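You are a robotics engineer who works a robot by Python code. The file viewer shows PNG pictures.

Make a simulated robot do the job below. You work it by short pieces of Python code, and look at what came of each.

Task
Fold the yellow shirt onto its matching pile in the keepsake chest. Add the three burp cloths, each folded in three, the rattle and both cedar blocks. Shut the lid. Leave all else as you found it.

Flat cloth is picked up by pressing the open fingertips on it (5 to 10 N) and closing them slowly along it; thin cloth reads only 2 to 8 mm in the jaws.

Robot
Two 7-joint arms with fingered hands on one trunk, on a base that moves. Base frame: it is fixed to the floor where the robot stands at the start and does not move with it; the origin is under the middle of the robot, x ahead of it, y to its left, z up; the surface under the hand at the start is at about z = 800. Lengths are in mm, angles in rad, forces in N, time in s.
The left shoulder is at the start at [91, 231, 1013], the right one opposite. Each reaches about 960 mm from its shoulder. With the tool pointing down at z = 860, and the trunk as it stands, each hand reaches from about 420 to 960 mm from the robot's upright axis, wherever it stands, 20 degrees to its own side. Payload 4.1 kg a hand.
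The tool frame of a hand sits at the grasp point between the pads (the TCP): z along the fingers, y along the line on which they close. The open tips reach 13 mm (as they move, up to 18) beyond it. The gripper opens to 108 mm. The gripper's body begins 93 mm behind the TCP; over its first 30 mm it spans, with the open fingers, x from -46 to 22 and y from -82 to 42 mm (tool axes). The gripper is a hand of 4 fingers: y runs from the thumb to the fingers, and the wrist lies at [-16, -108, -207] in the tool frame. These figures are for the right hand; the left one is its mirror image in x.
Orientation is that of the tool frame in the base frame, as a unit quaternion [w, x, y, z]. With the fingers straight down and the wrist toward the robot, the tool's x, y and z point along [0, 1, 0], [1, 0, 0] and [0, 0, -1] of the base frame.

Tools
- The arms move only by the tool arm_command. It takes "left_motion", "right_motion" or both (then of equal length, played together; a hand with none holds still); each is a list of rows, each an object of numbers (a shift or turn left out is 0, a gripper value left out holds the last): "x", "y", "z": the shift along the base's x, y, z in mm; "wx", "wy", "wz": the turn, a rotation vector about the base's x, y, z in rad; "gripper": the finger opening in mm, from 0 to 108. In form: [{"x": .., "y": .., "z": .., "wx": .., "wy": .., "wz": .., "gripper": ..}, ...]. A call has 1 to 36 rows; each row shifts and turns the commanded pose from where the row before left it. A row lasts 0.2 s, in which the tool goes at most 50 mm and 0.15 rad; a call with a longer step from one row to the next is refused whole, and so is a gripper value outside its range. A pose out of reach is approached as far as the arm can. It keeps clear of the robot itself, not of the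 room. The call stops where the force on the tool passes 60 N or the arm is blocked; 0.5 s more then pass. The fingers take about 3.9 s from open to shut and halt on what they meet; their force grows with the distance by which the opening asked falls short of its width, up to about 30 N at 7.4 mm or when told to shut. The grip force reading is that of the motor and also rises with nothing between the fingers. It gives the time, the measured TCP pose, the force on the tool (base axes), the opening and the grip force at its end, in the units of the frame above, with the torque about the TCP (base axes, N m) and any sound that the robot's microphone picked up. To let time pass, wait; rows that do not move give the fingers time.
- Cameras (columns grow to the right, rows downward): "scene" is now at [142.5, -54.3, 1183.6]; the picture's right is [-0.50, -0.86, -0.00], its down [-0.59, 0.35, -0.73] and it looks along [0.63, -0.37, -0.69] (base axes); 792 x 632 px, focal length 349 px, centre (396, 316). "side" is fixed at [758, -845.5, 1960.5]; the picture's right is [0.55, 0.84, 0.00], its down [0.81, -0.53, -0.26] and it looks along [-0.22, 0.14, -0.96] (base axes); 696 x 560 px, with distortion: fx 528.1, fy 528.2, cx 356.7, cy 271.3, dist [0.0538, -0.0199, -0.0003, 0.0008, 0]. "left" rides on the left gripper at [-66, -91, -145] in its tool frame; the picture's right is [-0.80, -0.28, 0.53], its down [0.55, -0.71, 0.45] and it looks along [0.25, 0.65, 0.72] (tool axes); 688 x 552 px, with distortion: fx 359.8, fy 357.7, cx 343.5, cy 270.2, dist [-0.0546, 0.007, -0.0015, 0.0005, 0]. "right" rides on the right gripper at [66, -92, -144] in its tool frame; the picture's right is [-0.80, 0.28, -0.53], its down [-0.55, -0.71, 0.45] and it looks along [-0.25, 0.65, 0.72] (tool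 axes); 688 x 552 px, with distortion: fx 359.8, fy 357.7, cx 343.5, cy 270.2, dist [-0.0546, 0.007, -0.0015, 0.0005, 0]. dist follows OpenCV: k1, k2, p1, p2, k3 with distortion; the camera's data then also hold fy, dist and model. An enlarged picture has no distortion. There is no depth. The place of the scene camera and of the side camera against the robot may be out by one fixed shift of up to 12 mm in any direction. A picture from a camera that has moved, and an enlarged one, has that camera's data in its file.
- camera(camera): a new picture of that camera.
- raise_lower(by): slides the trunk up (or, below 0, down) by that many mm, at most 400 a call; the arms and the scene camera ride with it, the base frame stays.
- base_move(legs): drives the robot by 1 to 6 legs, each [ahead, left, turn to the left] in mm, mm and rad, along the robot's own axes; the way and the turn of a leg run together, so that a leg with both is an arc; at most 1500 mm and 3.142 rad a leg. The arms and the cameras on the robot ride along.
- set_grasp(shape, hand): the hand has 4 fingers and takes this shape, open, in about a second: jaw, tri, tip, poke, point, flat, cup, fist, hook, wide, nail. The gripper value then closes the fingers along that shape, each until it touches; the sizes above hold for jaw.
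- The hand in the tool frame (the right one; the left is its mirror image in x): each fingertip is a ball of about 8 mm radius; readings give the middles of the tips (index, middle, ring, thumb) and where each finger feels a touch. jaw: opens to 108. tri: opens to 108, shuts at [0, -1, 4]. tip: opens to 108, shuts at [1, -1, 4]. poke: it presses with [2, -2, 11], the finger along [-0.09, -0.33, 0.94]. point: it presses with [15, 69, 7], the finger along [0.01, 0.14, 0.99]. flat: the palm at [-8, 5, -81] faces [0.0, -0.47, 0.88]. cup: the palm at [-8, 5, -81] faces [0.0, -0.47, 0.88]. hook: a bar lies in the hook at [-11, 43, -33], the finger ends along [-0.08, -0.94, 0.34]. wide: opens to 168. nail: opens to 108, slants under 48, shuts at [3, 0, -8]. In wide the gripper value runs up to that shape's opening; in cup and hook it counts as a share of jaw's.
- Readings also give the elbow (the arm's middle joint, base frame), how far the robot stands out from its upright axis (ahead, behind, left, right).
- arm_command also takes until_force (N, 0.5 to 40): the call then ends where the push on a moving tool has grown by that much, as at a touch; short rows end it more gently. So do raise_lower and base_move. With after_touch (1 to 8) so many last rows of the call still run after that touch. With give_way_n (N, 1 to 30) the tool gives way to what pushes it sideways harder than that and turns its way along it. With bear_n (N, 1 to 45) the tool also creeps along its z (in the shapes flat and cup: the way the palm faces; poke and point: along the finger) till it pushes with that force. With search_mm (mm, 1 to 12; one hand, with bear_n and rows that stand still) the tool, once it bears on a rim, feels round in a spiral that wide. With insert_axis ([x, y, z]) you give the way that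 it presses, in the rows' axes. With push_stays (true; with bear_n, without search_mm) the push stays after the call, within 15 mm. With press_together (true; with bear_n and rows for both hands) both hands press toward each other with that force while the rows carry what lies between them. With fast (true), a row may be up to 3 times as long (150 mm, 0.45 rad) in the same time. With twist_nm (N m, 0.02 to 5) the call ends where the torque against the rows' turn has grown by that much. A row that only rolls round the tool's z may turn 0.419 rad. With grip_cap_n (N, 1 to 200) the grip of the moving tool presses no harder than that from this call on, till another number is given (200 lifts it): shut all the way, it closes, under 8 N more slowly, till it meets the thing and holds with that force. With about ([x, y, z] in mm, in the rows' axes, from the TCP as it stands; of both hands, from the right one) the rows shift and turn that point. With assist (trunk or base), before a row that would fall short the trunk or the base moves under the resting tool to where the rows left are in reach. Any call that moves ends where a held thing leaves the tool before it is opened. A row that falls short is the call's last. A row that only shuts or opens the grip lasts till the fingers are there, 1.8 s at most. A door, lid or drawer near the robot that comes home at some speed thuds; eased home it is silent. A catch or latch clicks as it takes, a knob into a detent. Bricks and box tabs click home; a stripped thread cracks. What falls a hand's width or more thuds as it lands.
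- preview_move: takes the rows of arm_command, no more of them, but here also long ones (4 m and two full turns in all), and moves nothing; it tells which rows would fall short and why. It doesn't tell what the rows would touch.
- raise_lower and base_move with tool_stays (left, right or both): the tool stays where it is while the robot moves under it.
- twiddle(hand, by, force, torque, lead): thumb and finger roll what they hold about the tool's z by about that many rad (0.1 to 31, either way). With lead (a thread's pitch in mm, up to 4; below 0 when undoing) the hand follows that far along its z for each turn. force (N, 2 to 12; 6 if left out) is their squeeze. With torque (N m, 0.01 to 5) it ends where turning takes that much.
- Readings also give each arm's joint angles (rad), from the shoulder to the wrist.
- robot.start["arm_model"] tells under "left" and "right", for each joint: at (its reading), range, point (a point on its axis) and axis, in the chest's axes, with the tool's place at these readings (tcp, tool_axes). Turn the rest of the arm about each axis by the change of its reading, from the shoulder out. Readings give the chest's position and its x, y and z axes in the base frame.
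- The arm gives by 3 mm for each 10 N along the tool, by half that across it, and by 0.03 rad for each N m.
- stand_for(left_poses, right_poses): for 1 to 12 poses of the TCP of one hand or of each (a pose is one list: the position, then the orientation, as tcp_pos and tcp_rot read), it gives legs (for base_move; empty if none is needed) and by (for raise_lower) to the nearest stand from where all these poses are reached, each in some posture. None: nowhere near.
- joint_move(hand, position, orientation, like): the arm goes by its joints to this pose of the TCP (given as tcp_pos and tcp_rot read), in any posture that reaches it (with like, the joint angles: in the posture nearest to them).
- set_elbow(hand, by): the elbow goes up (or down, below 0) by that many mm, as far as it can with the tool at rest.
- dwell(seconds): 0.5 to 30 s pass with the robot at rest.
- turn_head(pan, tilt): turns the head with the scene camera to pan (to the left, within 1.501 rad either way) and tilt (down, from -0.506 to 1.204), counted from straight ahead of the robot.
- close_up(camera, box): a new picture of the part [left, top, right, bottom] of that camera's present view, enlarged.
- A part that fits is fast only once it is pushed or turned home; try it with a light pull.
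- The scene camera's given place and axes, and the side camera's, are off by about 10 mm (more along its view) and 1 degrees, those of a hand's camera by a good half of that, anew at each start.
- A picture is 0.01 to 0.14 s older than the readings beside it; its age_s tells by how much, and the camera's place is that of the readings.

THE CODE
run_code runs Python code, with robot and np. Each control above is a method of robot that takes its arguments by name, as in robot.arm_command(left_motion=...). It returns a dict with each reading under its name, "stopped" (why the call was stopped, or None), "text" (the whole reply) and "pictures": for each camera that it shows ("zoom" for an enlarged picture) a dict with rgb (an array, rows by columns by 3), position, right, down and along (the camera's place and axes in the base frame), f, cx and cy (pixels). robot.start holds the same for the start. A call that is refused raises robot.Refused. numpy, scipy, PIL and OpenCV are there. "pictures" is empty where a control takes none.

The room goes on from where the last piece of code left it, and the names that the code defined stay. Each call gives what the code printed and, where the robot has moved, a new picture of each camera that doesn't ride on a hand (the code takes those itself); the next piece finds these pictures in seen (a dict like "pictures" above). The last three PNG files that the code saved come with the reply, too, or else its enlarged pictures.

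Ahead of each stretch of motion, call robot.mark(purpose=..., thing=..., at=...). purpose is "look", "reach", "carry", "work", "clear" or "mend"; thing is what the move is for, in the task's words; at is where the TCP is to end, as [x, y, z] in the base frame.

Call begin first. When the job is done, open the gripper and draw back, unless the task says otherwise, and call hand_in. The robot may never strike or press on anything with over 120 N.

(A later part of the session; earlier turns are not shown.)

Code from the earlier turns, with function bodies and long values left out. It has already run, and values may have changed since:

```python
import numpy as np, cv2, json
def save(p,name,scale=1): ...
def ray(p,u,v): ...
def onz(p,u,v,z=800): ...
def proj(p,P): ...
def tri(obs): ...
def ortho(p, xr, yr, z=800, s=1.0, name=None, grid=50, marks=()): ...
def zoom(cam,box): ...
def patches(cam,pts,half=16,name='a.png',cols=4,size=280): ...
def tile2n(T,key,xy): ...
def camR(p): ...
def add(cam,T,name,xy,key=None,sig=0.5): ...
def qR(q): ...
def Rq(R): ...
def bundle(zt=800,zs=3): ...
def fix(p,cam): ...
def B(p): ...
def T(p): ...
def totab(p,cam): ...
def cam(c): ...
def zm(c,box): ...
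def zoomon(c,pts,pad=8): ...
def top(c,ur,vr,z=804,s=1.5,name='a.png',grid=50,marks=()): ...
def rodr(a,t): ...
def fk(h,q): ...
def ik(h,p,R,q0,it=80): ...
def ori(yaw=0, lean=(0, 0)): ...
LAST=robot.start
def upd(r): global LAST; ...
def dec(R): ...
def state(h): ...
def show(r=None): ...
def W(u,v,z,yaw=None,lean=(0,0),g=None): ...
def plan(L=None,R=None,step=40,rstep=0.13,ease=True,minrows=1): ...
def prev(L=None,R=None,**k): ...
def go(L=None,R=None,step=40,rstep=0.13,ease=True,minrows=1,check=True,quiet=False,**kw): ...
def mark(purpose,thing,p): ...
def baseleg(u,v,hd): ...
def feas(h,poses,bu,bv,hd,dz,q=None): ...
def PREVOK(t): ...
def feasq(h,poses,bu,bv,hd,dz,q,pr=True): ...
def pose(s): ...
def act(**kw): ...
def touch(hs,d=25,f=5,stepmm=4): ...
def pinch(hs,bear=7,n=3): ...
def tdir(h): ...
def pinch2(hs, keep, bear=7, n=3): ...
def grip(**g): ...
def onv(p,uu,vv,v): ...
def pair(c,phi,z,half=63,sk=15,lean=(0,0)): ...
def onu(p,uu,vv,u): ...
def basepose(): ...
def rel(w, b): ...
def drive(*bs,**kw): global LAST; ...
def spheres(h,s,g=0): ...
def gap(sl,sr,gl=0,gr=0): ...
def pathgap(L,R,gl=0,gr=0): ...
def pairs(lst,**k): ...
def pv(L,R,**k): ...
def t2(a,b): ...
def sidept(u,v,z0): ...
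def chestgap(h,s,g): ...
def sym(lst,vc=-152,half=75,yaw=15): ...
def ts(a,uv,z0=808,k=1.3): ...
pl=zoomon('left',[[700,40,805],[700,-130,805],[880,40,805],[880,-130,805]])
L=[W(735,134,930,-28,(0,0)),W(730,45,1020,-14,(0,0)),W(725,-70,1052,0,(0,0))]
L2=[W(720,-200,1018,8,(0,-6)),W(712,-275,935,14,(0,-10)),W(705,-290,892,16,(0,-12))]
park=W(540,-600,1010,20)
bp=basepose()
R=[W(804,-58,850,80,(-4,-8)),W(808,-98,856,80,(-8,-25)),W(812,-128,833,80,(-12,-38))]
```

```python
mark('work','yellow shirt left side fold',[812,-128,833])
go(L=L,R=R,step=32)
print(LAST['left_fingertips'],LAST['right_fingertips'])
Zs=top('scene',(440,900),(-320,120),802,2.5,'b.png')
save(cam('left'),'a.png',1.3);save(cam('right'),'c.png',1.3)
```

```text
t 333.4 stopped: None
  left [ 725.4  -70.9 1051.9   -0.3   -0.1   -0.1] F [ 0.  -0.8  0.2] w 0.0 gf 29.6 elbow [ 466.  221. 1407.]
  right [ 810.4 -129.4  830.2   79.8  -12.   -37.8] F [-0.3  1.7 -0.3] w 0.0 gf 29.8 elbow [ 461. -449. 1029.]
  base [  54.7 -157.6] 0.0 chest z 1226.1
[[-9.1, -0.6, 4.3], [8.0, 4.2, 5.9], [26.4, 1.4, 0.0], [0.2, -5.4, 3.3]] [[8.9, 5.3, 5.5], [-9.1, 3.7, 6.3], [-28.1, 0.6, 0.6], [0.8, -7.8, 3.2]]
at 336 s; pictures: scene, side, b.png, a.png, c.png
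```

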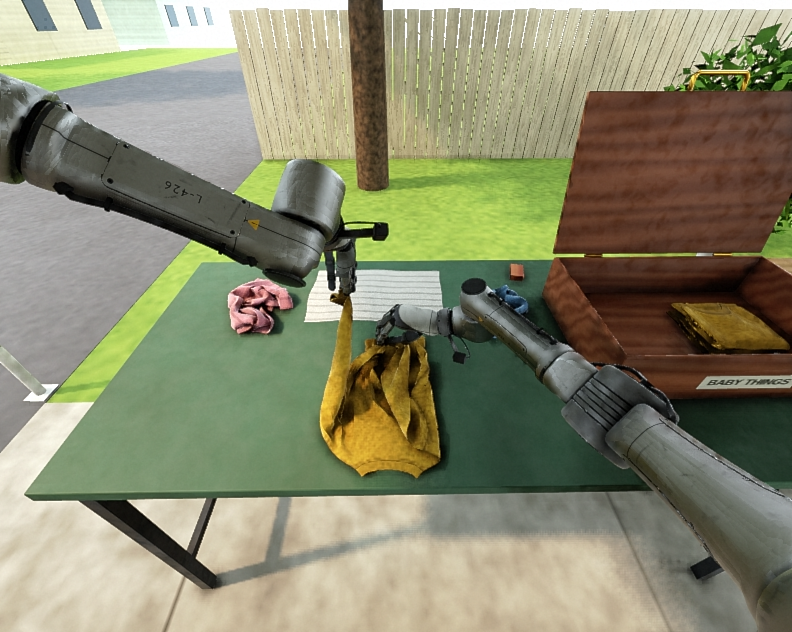

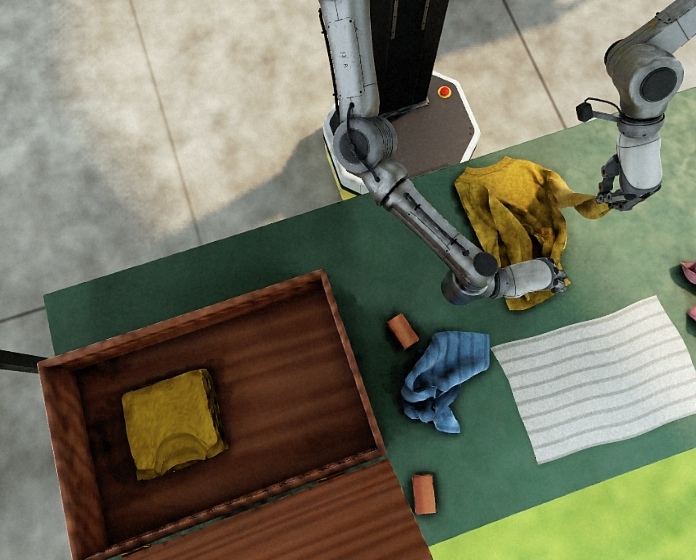

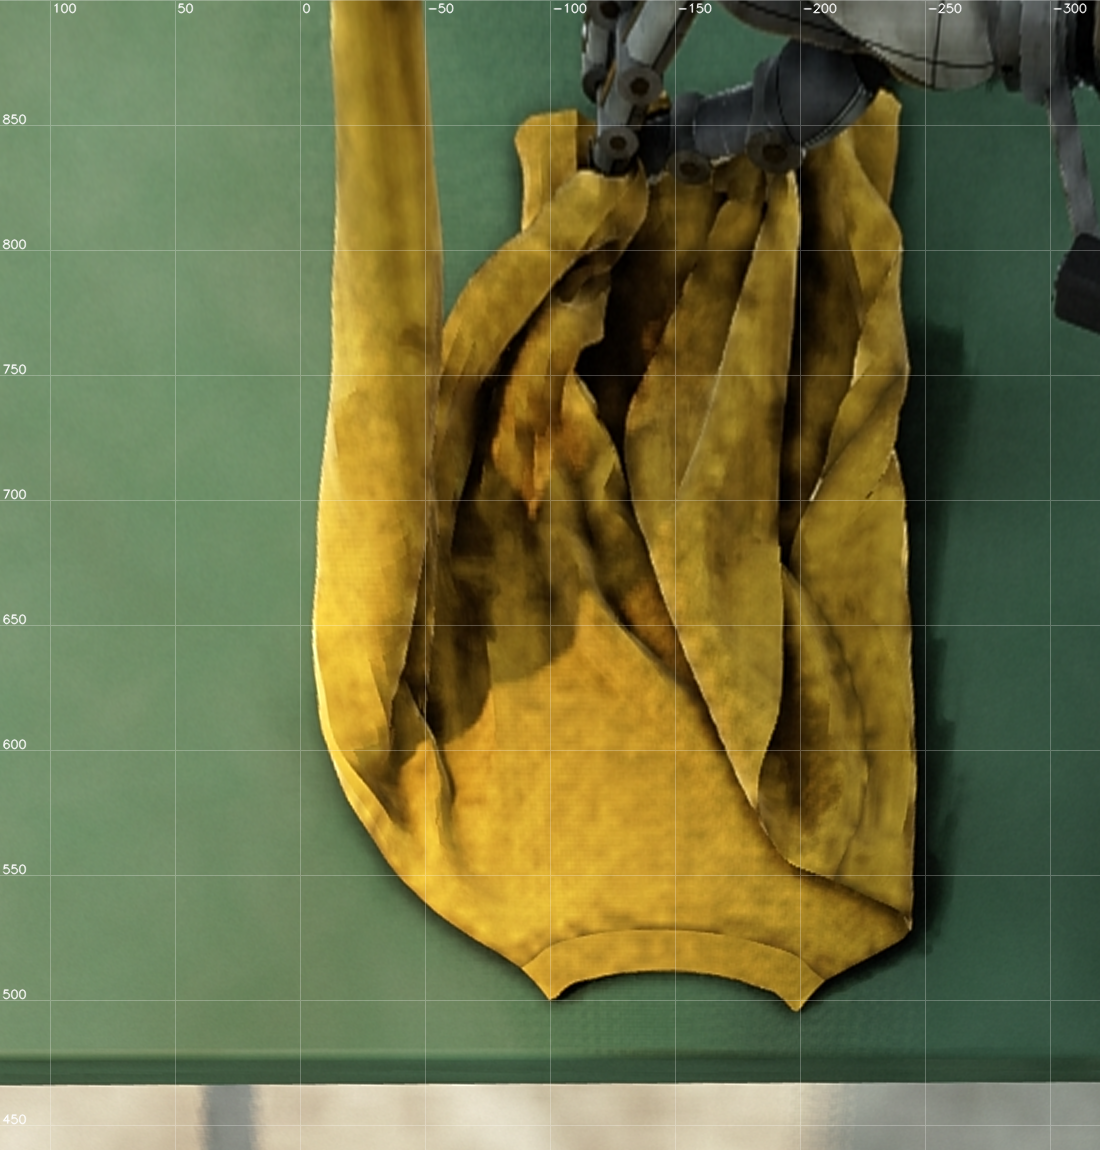

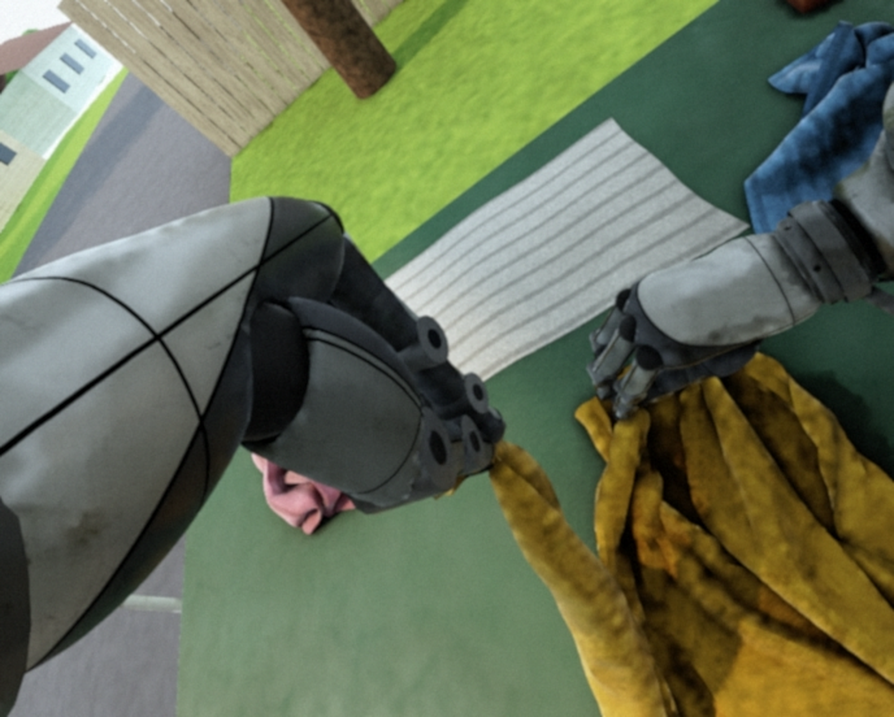

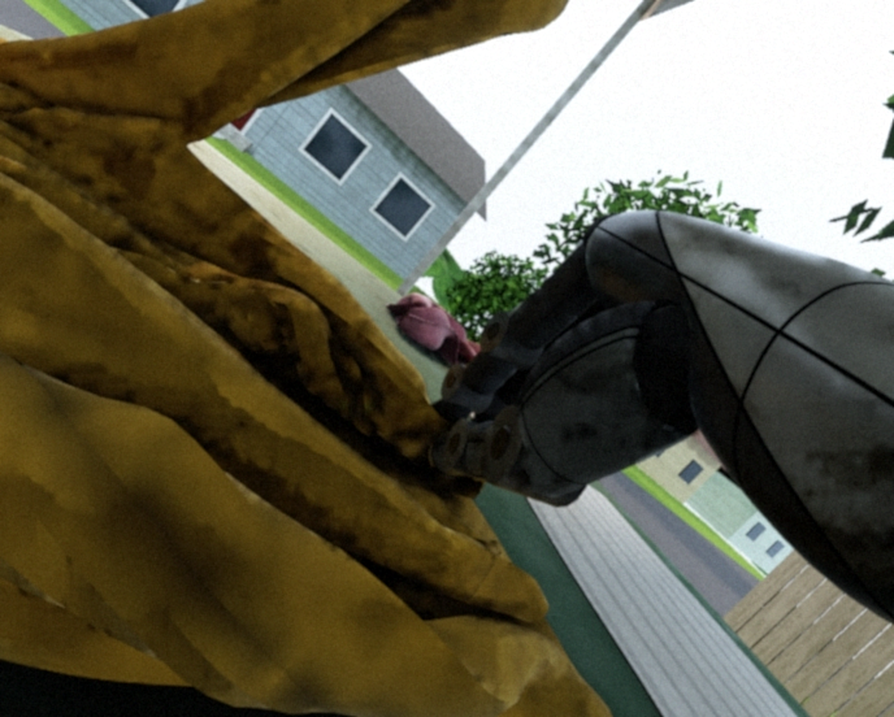

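```python
La=[W(720,-150,1036,6,(0,-4))]
Ra=[dict(s=state('right'),g=None)]
print(pathgap(La,Ra))
mark('work','yellow shirt left sleeve',[705,-285,892])
go(L=La,step=35,quiet=True)
grip(right=22)
L=[W(720,-165,1032,6,(0,-4)),W(718,-195,1015,8,(0,-6)),W(712,-250,960,13,(0,-9)),W(705,-285,895,16,(0,-12))]
R=[W(812,-170,868,78,(-12,-36),g=22),W(775,-330,935,62,(-8,-22),g=44),W(650,-520,1005,38,(-3,-6)),W(545,-590,1010,20,(0,0))]
print(pathgap(L,R,0,44),[chestgap('right',w['s'],44) for w in R],pv(L,R,step=42))
```

```text
[(98, 0, 12)]
[(74, 0, 3), (67, 0, 3), (97, 1, 2), (109, 20, 2)] [(169, 15), (122, 15), (89, 16), (96, 8)] (16, 'every row is in reach')
at 340 s; pictures: scene, side
```

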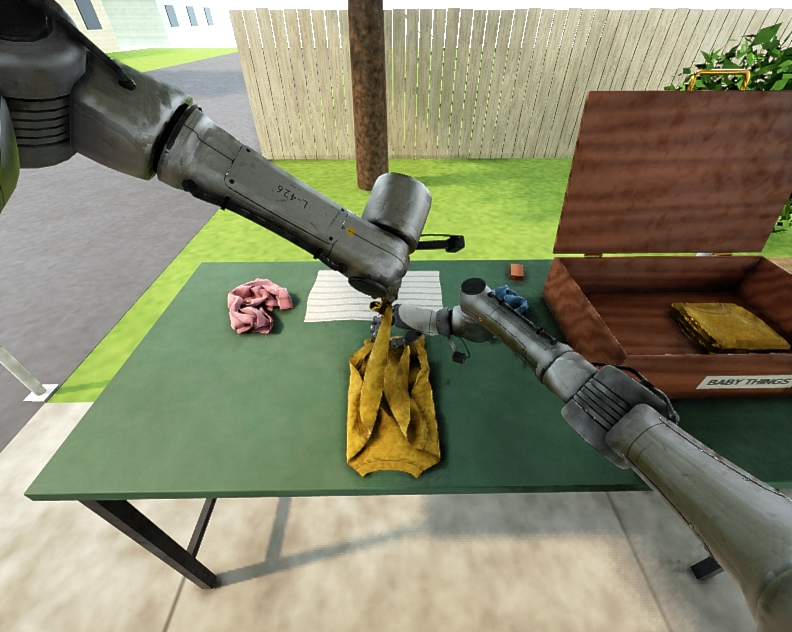

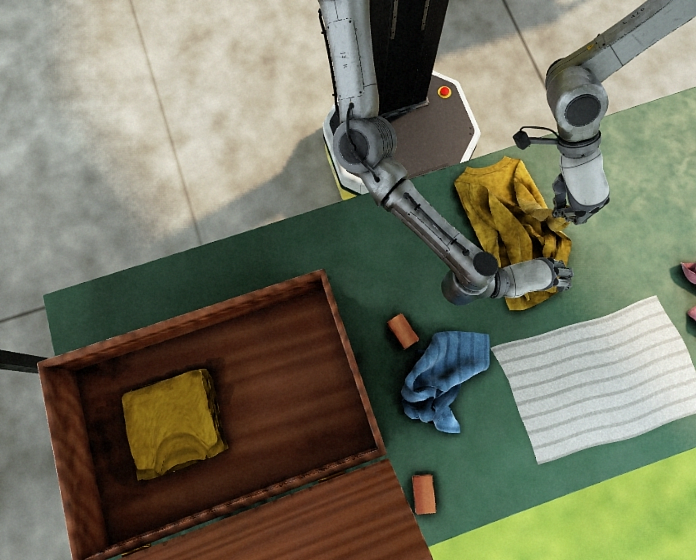

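```python
Zd=top('side',(440,900),(-320,60),802,2.5,'a.png')
Zs=top('scene',(440,900),(-320,60),802,2.5,'b.png')
```

```text
at 340 s; pictures: a.png, b.png
```

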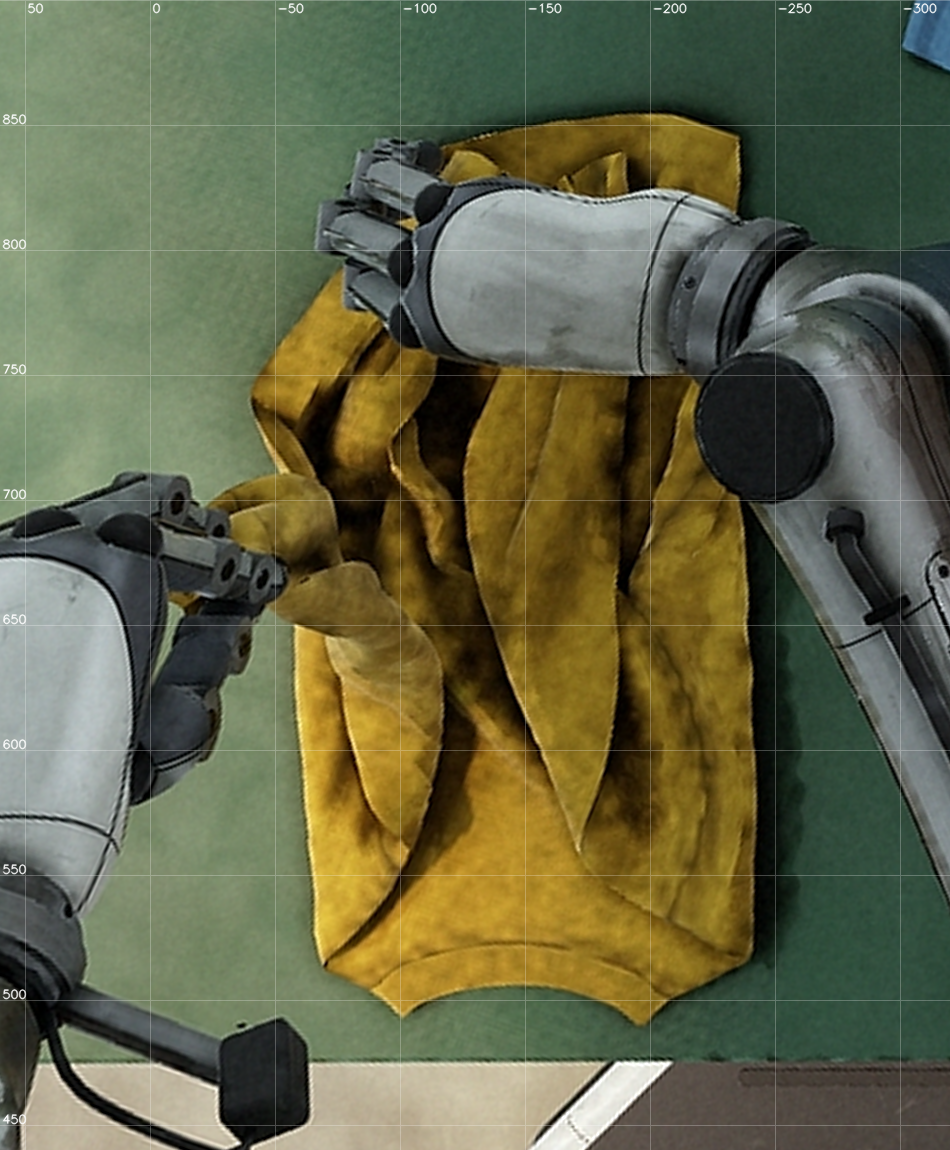

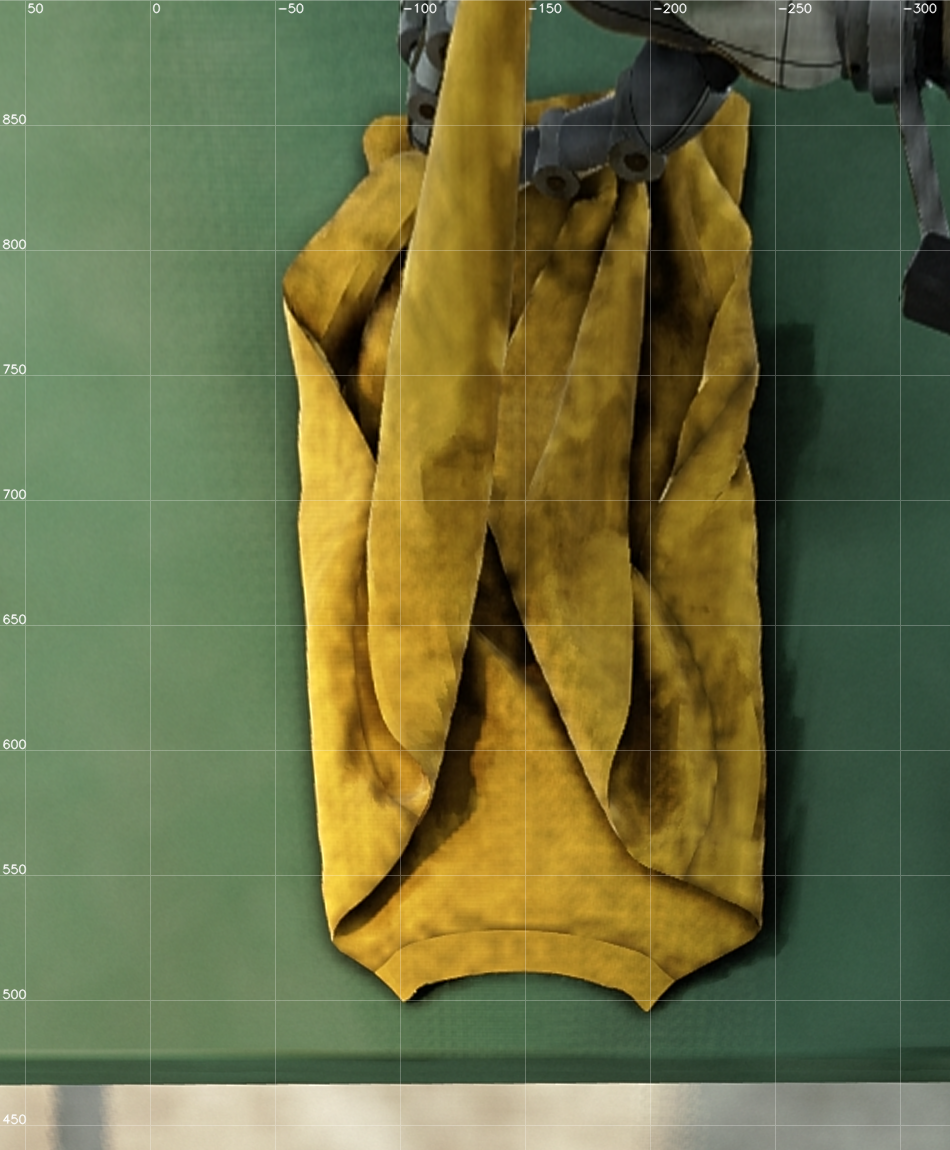

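```python
L=[W(718,-165,1030,6,(0,-4)),W(710,-200,1010,8,(0,-6)),W(695,-265,955,13,(0,-8)),W(678,-325,884,16,(0,-8))]
R=[W(812,-170,868,78,(-12,-36),g=22),W(775,-330,935,62,(-8,-22),g=44),W(655,-535,1005,38,(-3,-6)),W(545,-625,1010,20,(0,0))]
print(pathgap(L,R,0,44),[chestgap('right',w['s'],44) for w in R],pv(L,R,step=42))
mark('work','yellow shirt left sleeve',[678,-325,884])
go(L=L,R=R,step=42)
Zd=top('side',(440,900),(-350,30),802,2.5,'a.png')
Zs=top('scene',(440,900),(-350,30),802,2.5,'b.png')
```

```text
[(73, 0, 3), (67, 0, 3), (94, 1, 2), (117, 20, 2)] [(169, 15), (122, 15), (78, 16), (96, 8)] (16, 'every row is in reach')
t 344.5 stopped: None
  left [ 678.1 -325.6  883.3   16.1   -0.2   -8. ] F [ 0.3 -1.3 -0.3] w 0.0 gf 30.0 elbow [ 496.  -81. 1269.]
  right [ 545.2 -625.2 1009.8   20.4   -0.1   -0.2] F [-1.6 -0.7  0.7] w 42.9 gf 0.0 elbow [ 141. -755. 1360.]
  base [  54.7 -157.6] 0.0 chest z 1226.6
at 346 s; pictures: scene, side, a.png, b.png
```

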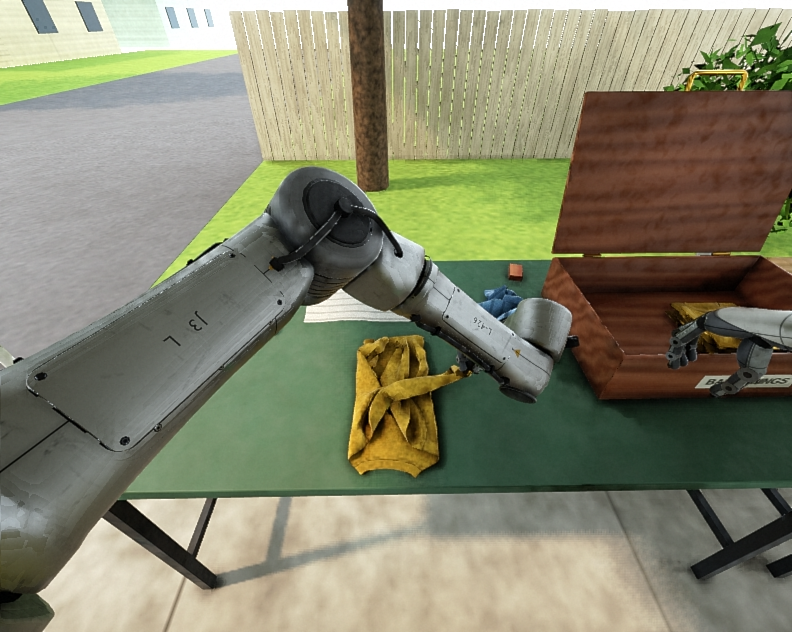

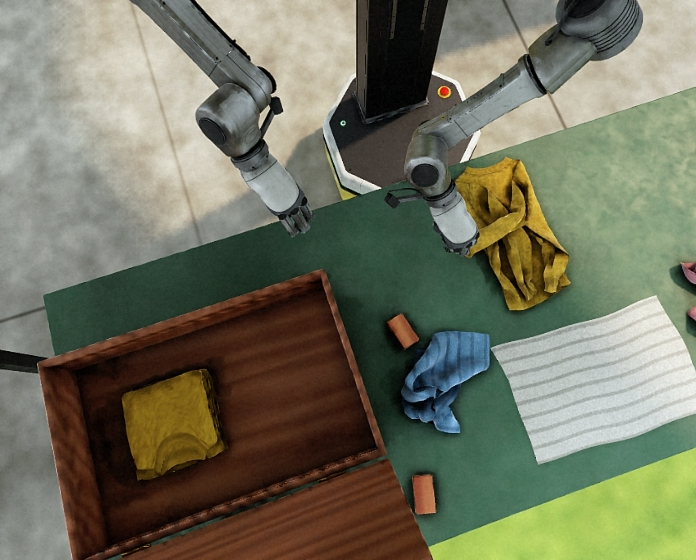

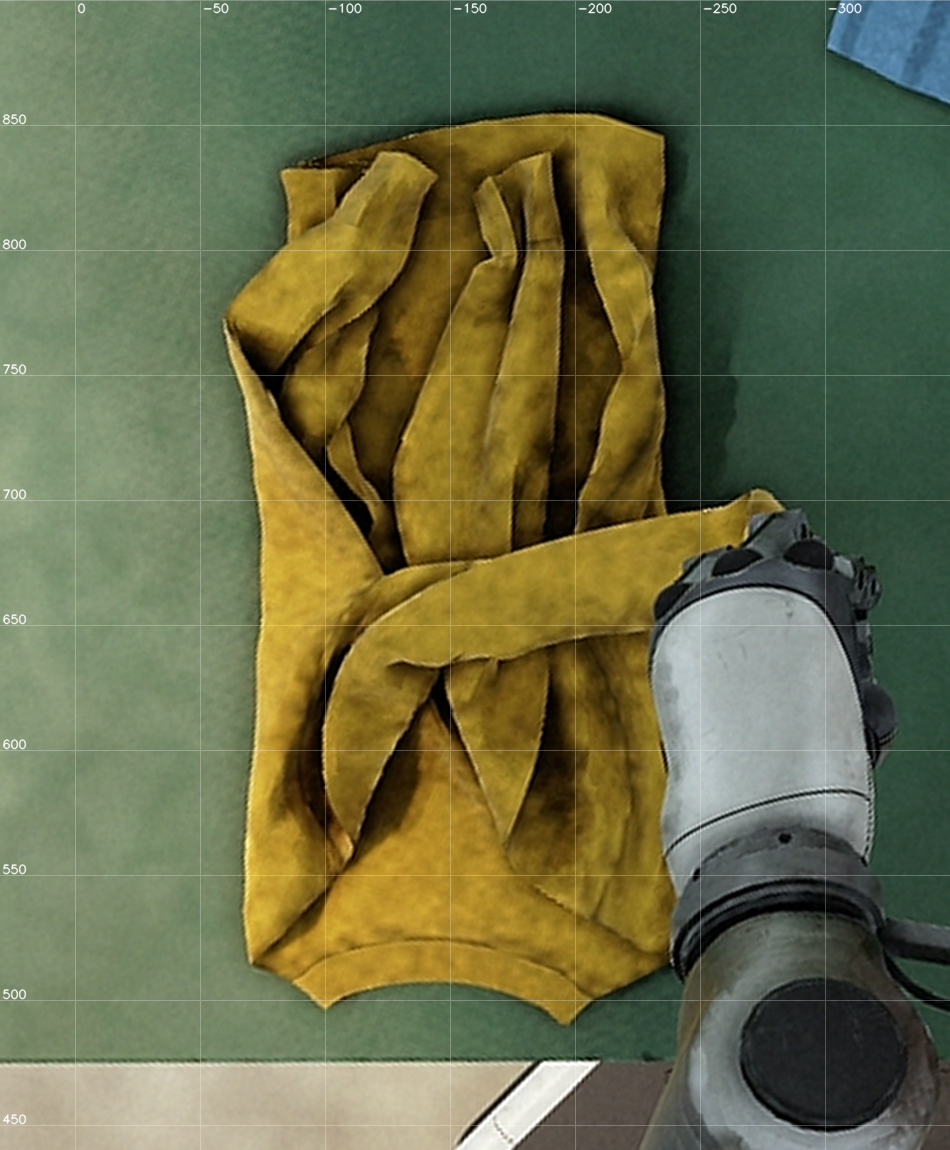

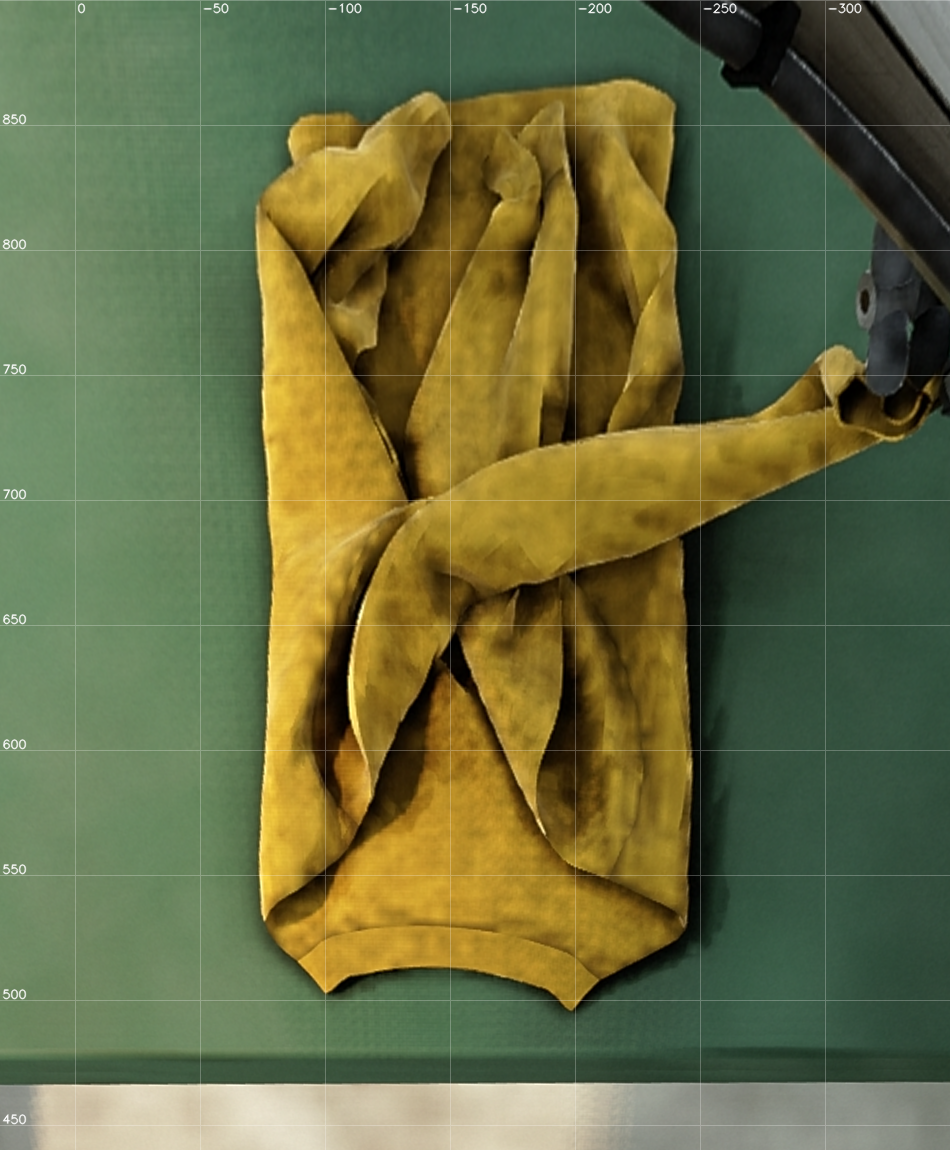

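```python
L=[W(690,-335,890,12,(0,-8)),W(760,-255,925,-25,(0,-5)),W(806,-180,892,-62,(0,0)),W(820,-148,848,-80,(-3,0))]
print(pv(L,None,step=30))
mark('work','yellow shirt left sleeve',[820,-148,848])
go(L=L,step=30)
Zd=top('side',(440,900),(-350,30),802,2.5,'a.png')
Zs=top('scene',(440,900),(-350,30),802,2.5,'b.png')
```

```text
(14, 'every row is in reach')
t 353.0 stopped: None
  left [ 819.6 -147.4  848.5  -79.9   -2.7   -0.1] F [0.9 0.2 1.6] w 0.0 gf 29.7 elbow [ 520.  122. 1171.]
  right [ 545.2 -625.2 1009.9   20.4   -0.1   -0.2] F [-1.4 -0.2 -0.6] w 42.9 gf 0.1 elbow [ 140. -755. 1360.]
  base [  54.7 -157.5] 0.0 chest z 1226.0
at 353 s; pictures: scene, side, a.png, b.png
```

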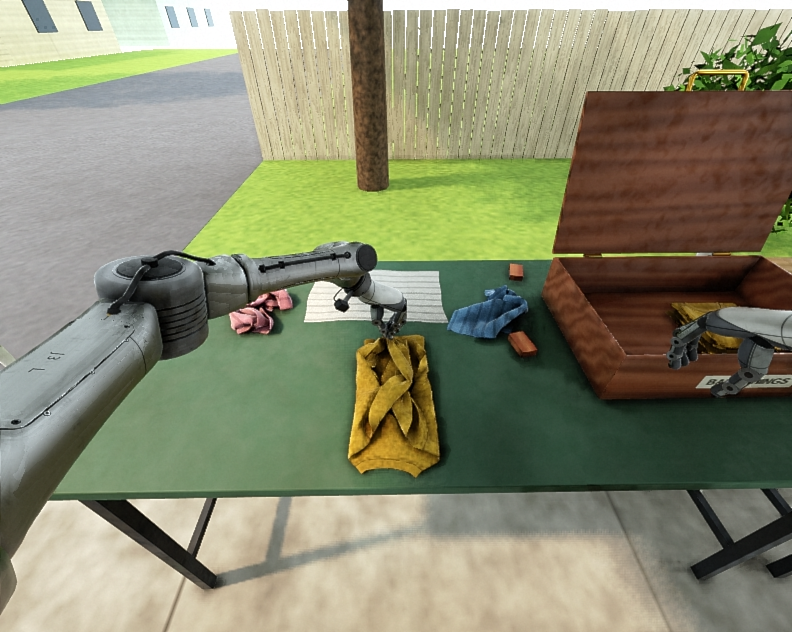

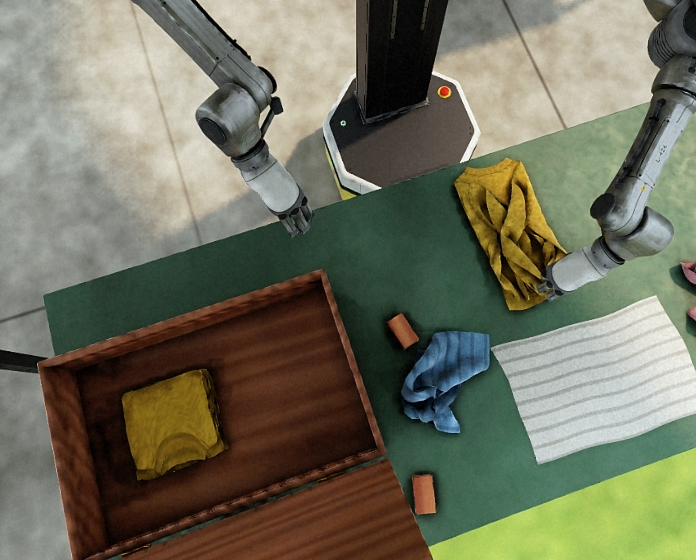

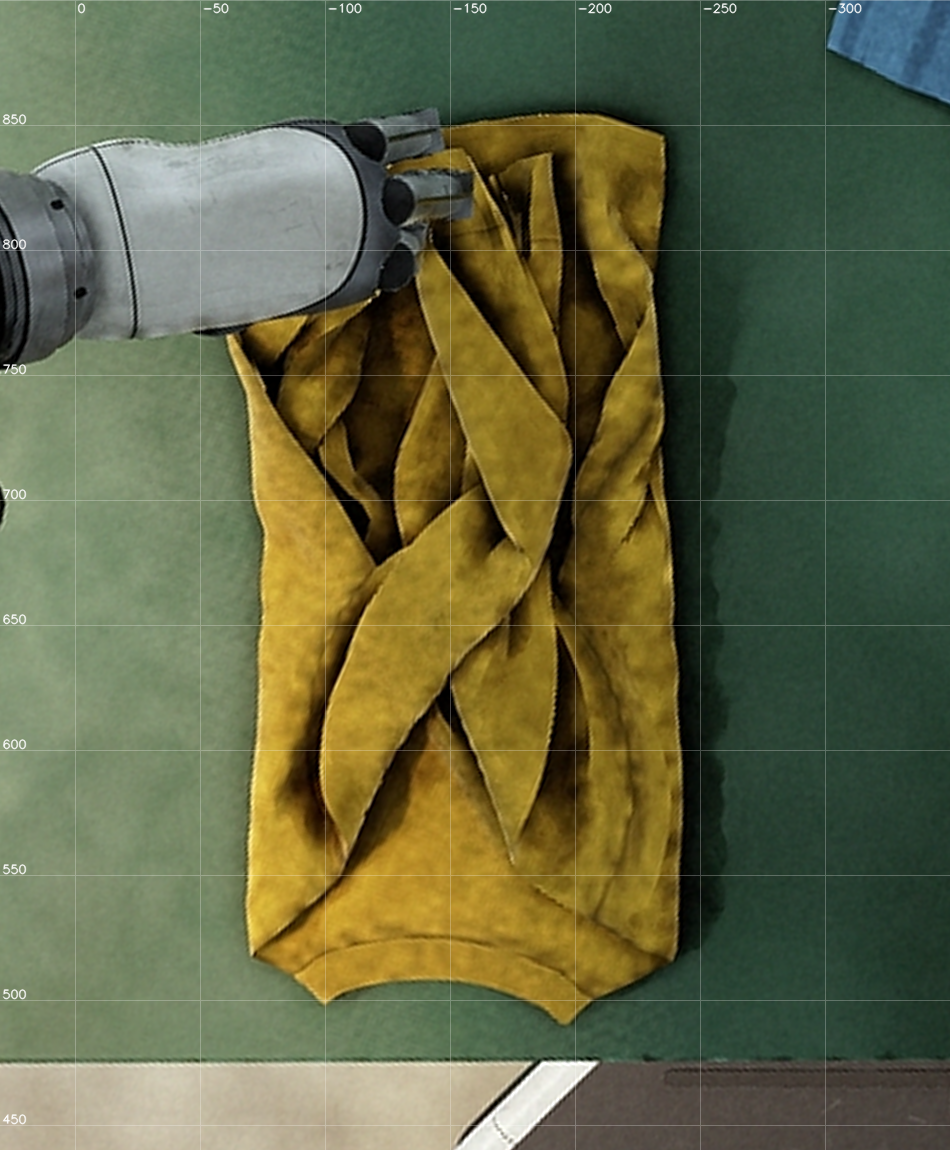

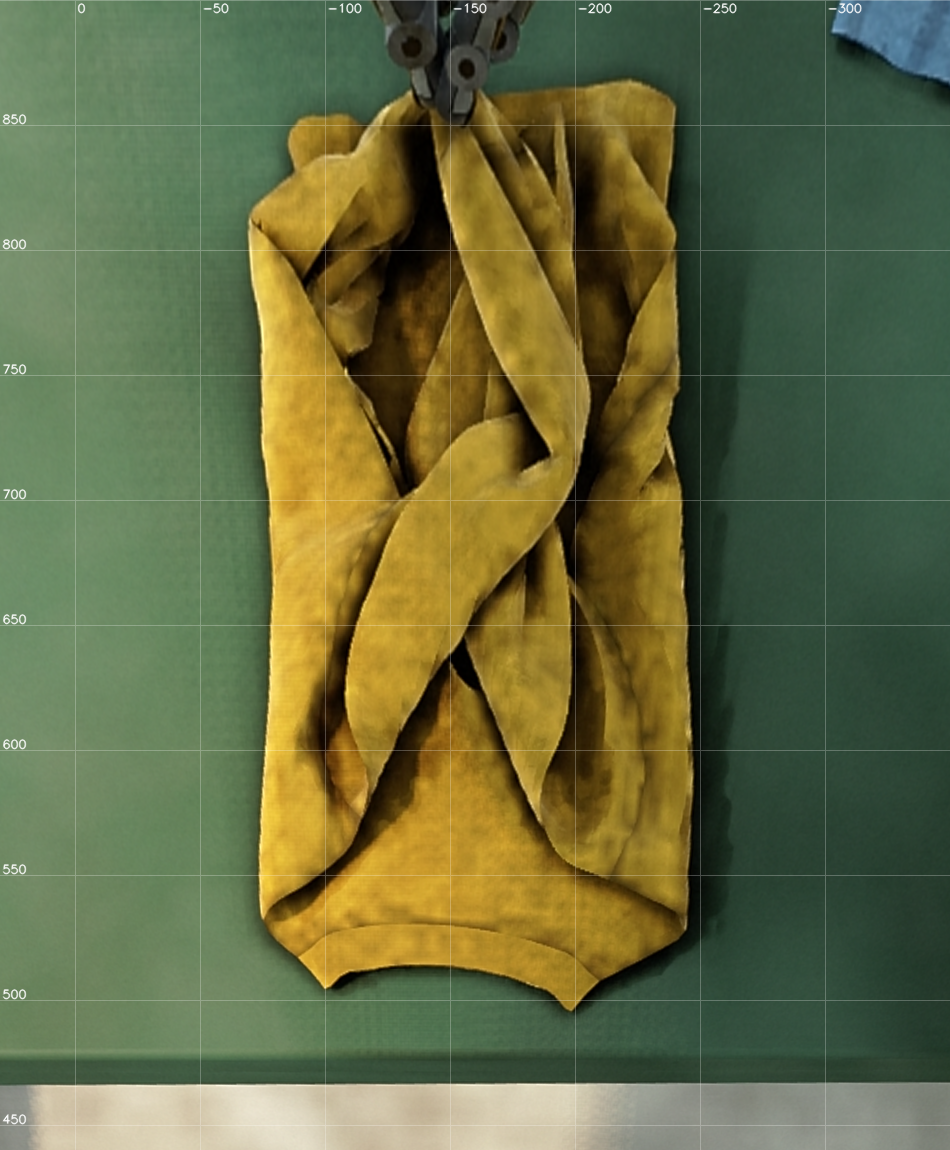

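```python
def pairW(u,z,lean,half=64,vc=-154.5,yaw=20,g=None):
    return W(u,vc+half,z,-yaw,(lean,0),g=g),W(u,vc-half,z,yaw,(lean,0),g=g)
P=[pairW(528,815,-2),pairW(543,815,-2,59),pairW(588,910,5,62),pairW(678,947,15,63),pairW(768,910,28,63),pairW(800,852,35,63)]
print([gap(a['s'],b['s'],44 if i==0 else 0,44 if i==0 else 0) for i,(a,b) in enumerate(P)])
for h,k in (('left',0),('right',1)):
    print(feasq(h,[p[k] for p in P],bp[0],bp[1],0,239,np.array(LAST[h+'_joint angles'])))
```

```text
[(23, 20, 20), (13, 20, 20), (19, 20, 20), (21, 20, 20), (21, 20, 20), (21, 20, 20)]
    [528.  -90.5 815.  -20.   -2.    0. ] 0.26 [ 0.63  0.73 -1.34  2.25  0.11 -1.39  1.28] elbow [354. 292. 994.]
    [543.  -95.5 815.  -20.   -2.    0. ] 0.3 [ 0.61  0.69 -1.27  2.21  0.13 -1.38  1.21] elbow [350. 282. 983.]
    [588.  -92.5 910.  -20.    5.    0. ] 0.26 [ 1.03  0.84 -1.34  2.26  0.62 -1.33  1.36] elbow [ 440.  294. 1125.]
    [678.  -91.5 947.  -20.   15.    0. ] 0.59 [ 1.28  0.82 -1.34  1.92  1.1  -1.17  1.12] elbow [ 477.  263. 1200.]
    [768.  -91.5 910.  -20.   28.    0. ] 0.79 [ 1.32  0.56 -1.28  1.26  1.46 -1.22  0.65] elbow [ 510.  170. 1180.]
    [800.  -91.5 852.  -20.   35.    0. ] 0.47 [ 1.32  0.2  -1.13  0.5   1.49 -1.31  0.2 ] elbow [ 513.   40. 1147.]
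[0.26, 0.3, 0.26, 0.59, 0.79, 0.47]
    [ 528.  -218.5  815.    20.    -2.     0. ] 0.27 [ 0.61  0.71 -1.32  2.25  0.1  -1.39  1.26] elbow [ 350. -600.  989.]
    [ 543.  -213.5  815.    20.    -2.     0. ] 0.31 [ 0.6   0.68 -1.26  2.21  0.13 -1.39  1.21] elbow [ 349. -590.  981.]
    [ 588.  -216.5  910.    20.     5.     0. ] 0.26 [ 1.03  0.83 -1.34  2.25  0.62 -1.33  1.36] elbow [ 441. -603. 1125.]
    [ 678.  -217.5  947.    20.    15.     0. ] 0.6 [ 1.28  0.81 -1.34  1.92  1.1  -1.17  1.12] elbow [ 478. -572. 1201.]
    [ 768.  -217.5  910.    20.    28.     0. ] 0.79 [ 1.31  0.55 -1.28  1.26  1.46 -1.22  0.65] elbow [ 511. -479. 1181.]
    [ 800.  -217.5  852.    20.    35.     0. ] 0.44 [ 1.33  0.19 -1.12  0.48  1.49 -1.31  0.19] elbow [ 512. -346. 1149.]
[0.27, 0.31, 0.26, 0.6, 0.79, 0.44]
at 353 s; pictures: none, as the robot has not moved
```

```python
mark('clear','yellow shirt left sleeve',[818,-140,900])
go(L=[W(820,-148,840,-80,(-3,0))],quiet=True)
grip(left=26)
L=[W(818,-142,892,-78,(-3,0),g=26),W(690,-70,935,-50,(-2,0),g=44),W(550,-78,890,-28,(-2,0)),W(527,-91,838,-25,(-2,0))]
R=[W(543,-590,1003,21,(0,0),g=44),W(540,-420,960,23,(-1,0)),W(535,-255,890,25,(-2,0)),W(527,-219,838,25,(-2,0))]
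print(pathgap(L,R,44,44),pv(L,R,step=42))
mark('reach','yellow shirt shoulders',[527,-91,838])
go(L=L,R=R,step=42)
Zd=top('side',(440,900),(-350,30),802,2.5,'a.png')
pl=zoomon('left',[[480,-40,805],[480,-150,805],[600,-40,805],[600,-150,805]]);save(pl,'b.png',1.2)
pr=zoomon('right',[[480,-270,805],[480,-160,805],[600,-270,805],[600,-160,805]]);save(pr,'c.png',1.2)
```

```text
[(435, 2, 1), (293, 2, 2), (98, 20, 20), (42, 20, 20)] (13, 'every row is in reach')
t 359.0 stopped: None
  left [526.4 -90.  838.8 -25.2  -2.3   0. ] F [-0.3 -1.6  0.8] w 40.6 gf 0.0 elbow [ 431.  302. 1113.]
  right [ 527.3 -219.   838.6   25.    -1.9   -0.1] F [-2.1 -0.2  2.3] w 42.9 gf 0.1 elbow [ 455. -598. 1154.]
  base [  54.7 -157.6] 0.0 chest z 1226.7
at 359 s; pictures: scene, side, a.png, b.png, c.png
```

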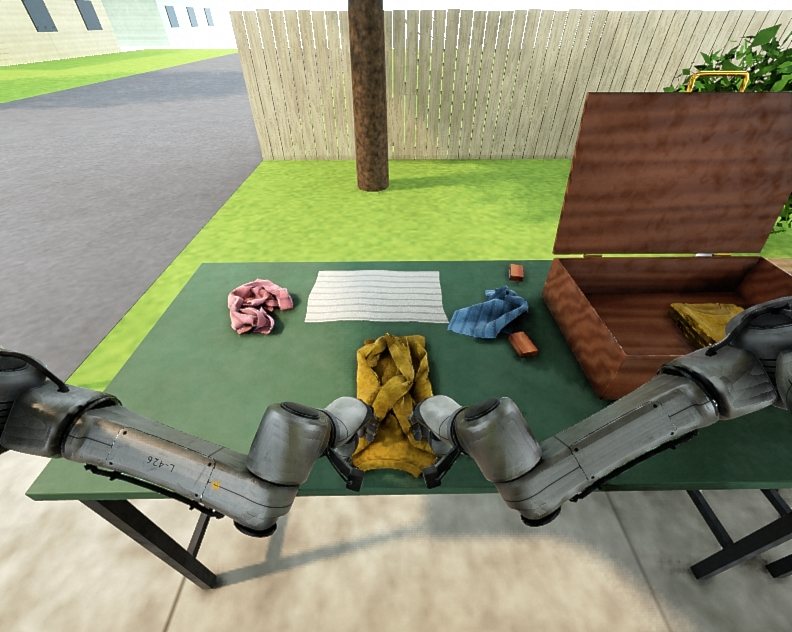

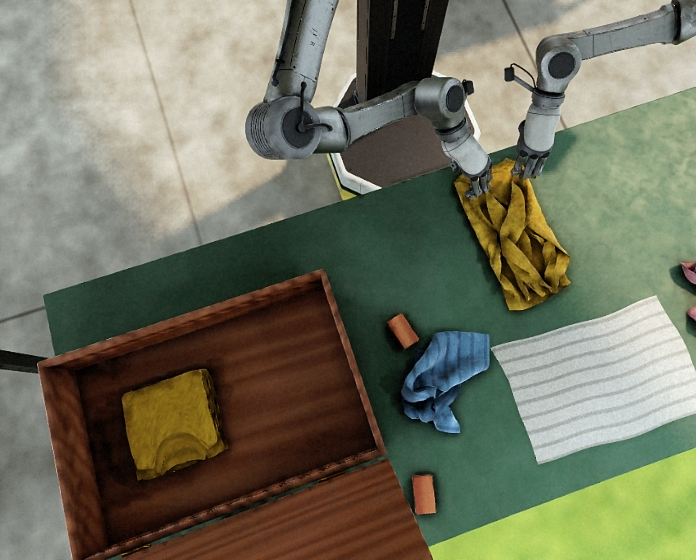

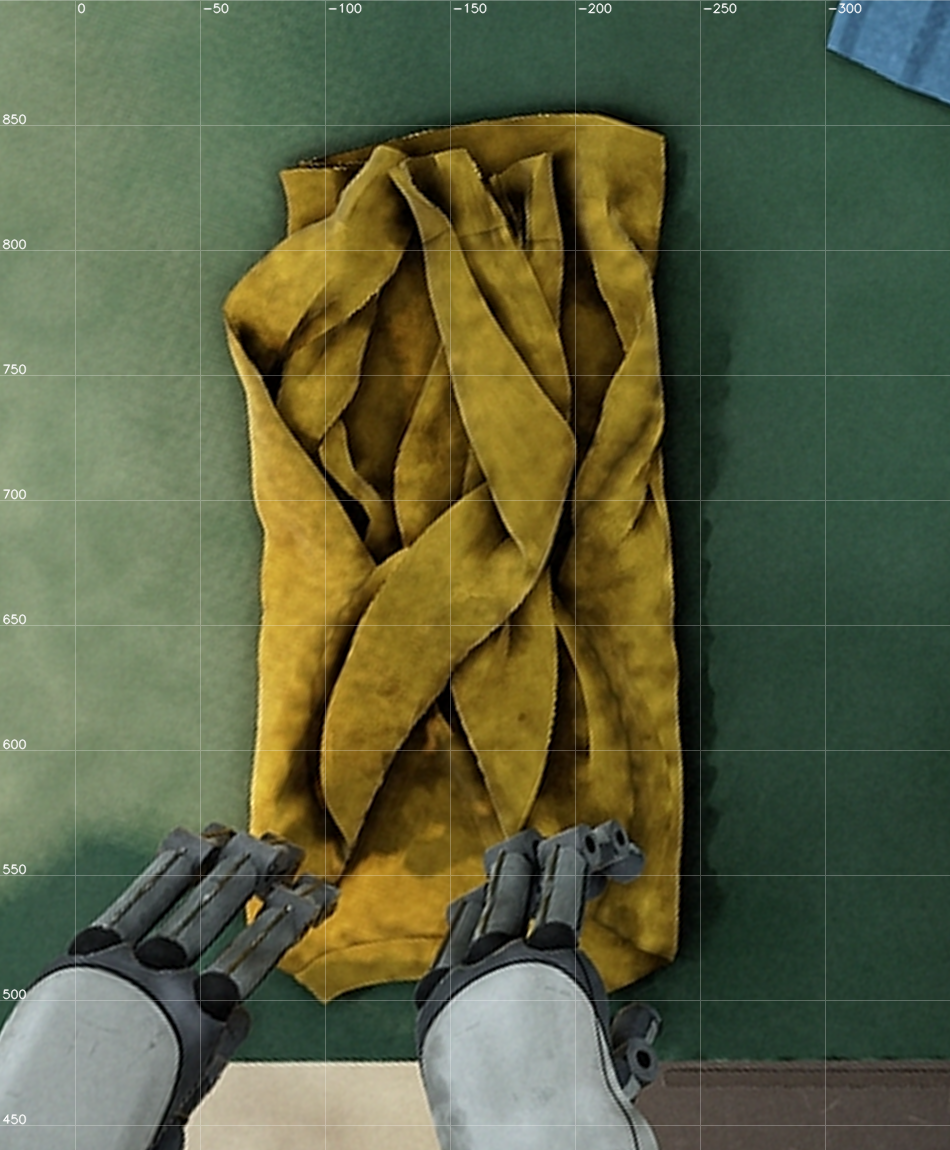

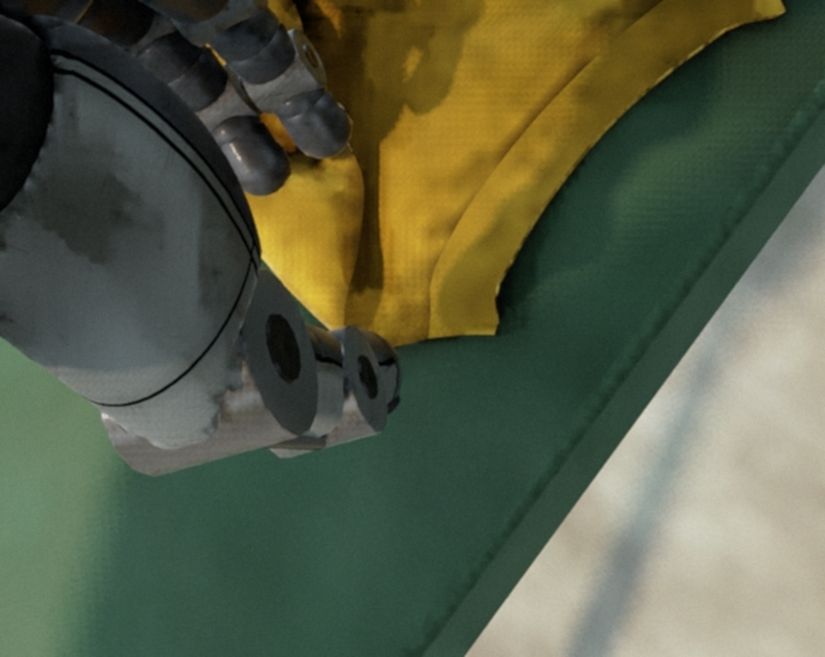

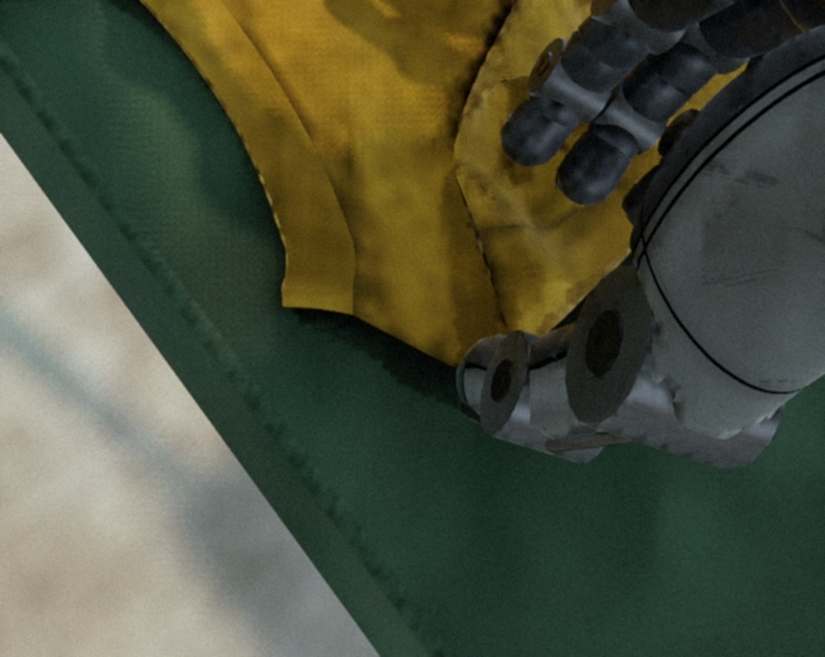

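```python
for p,pts in ((pl,[(495,335),(430,337),(400,345),(335,332),(355,150)]),(pr,[(283,306),(352,315),(455,365),(510,335),(457,175)])):
    print([onz(p,x/1.2,y/1.2,804).round(0) for x,y in pts])
for h in ('left','right'):
    s=state(h);Rm=ori(s[3],s[4:]);print(h,[(s[:3]+Rm@np.array(t)).round() for t in LAST[h+'_fingertips']])
```

```text
[array([ 498., -103.,  804.]), array([510., -93., 804.]), array([515., -86., 804.]), array([532., -77., 804.]), array([ 564., -118.,  804.])]
[array([ 493., -196.,  804.]), array([ 505., -207.,  804.]), array([ 519., -232.,  804.]), array([ 537., -237.,  804.]), array([ 555., -195.,  804.])]
left [array([ 549., -111.,  835.]), array([557., -94., 836.]), array([565., -79., 841.]), array([500., -76., 835.])]
right [array([ 549., -199.,  835.]), array([ 557., -215.,  836.]), array([ 566., -232.,  840.]), array([ 501., -233.,  834.])]
at 359 s; pictures: none, as the robot has not moved
```

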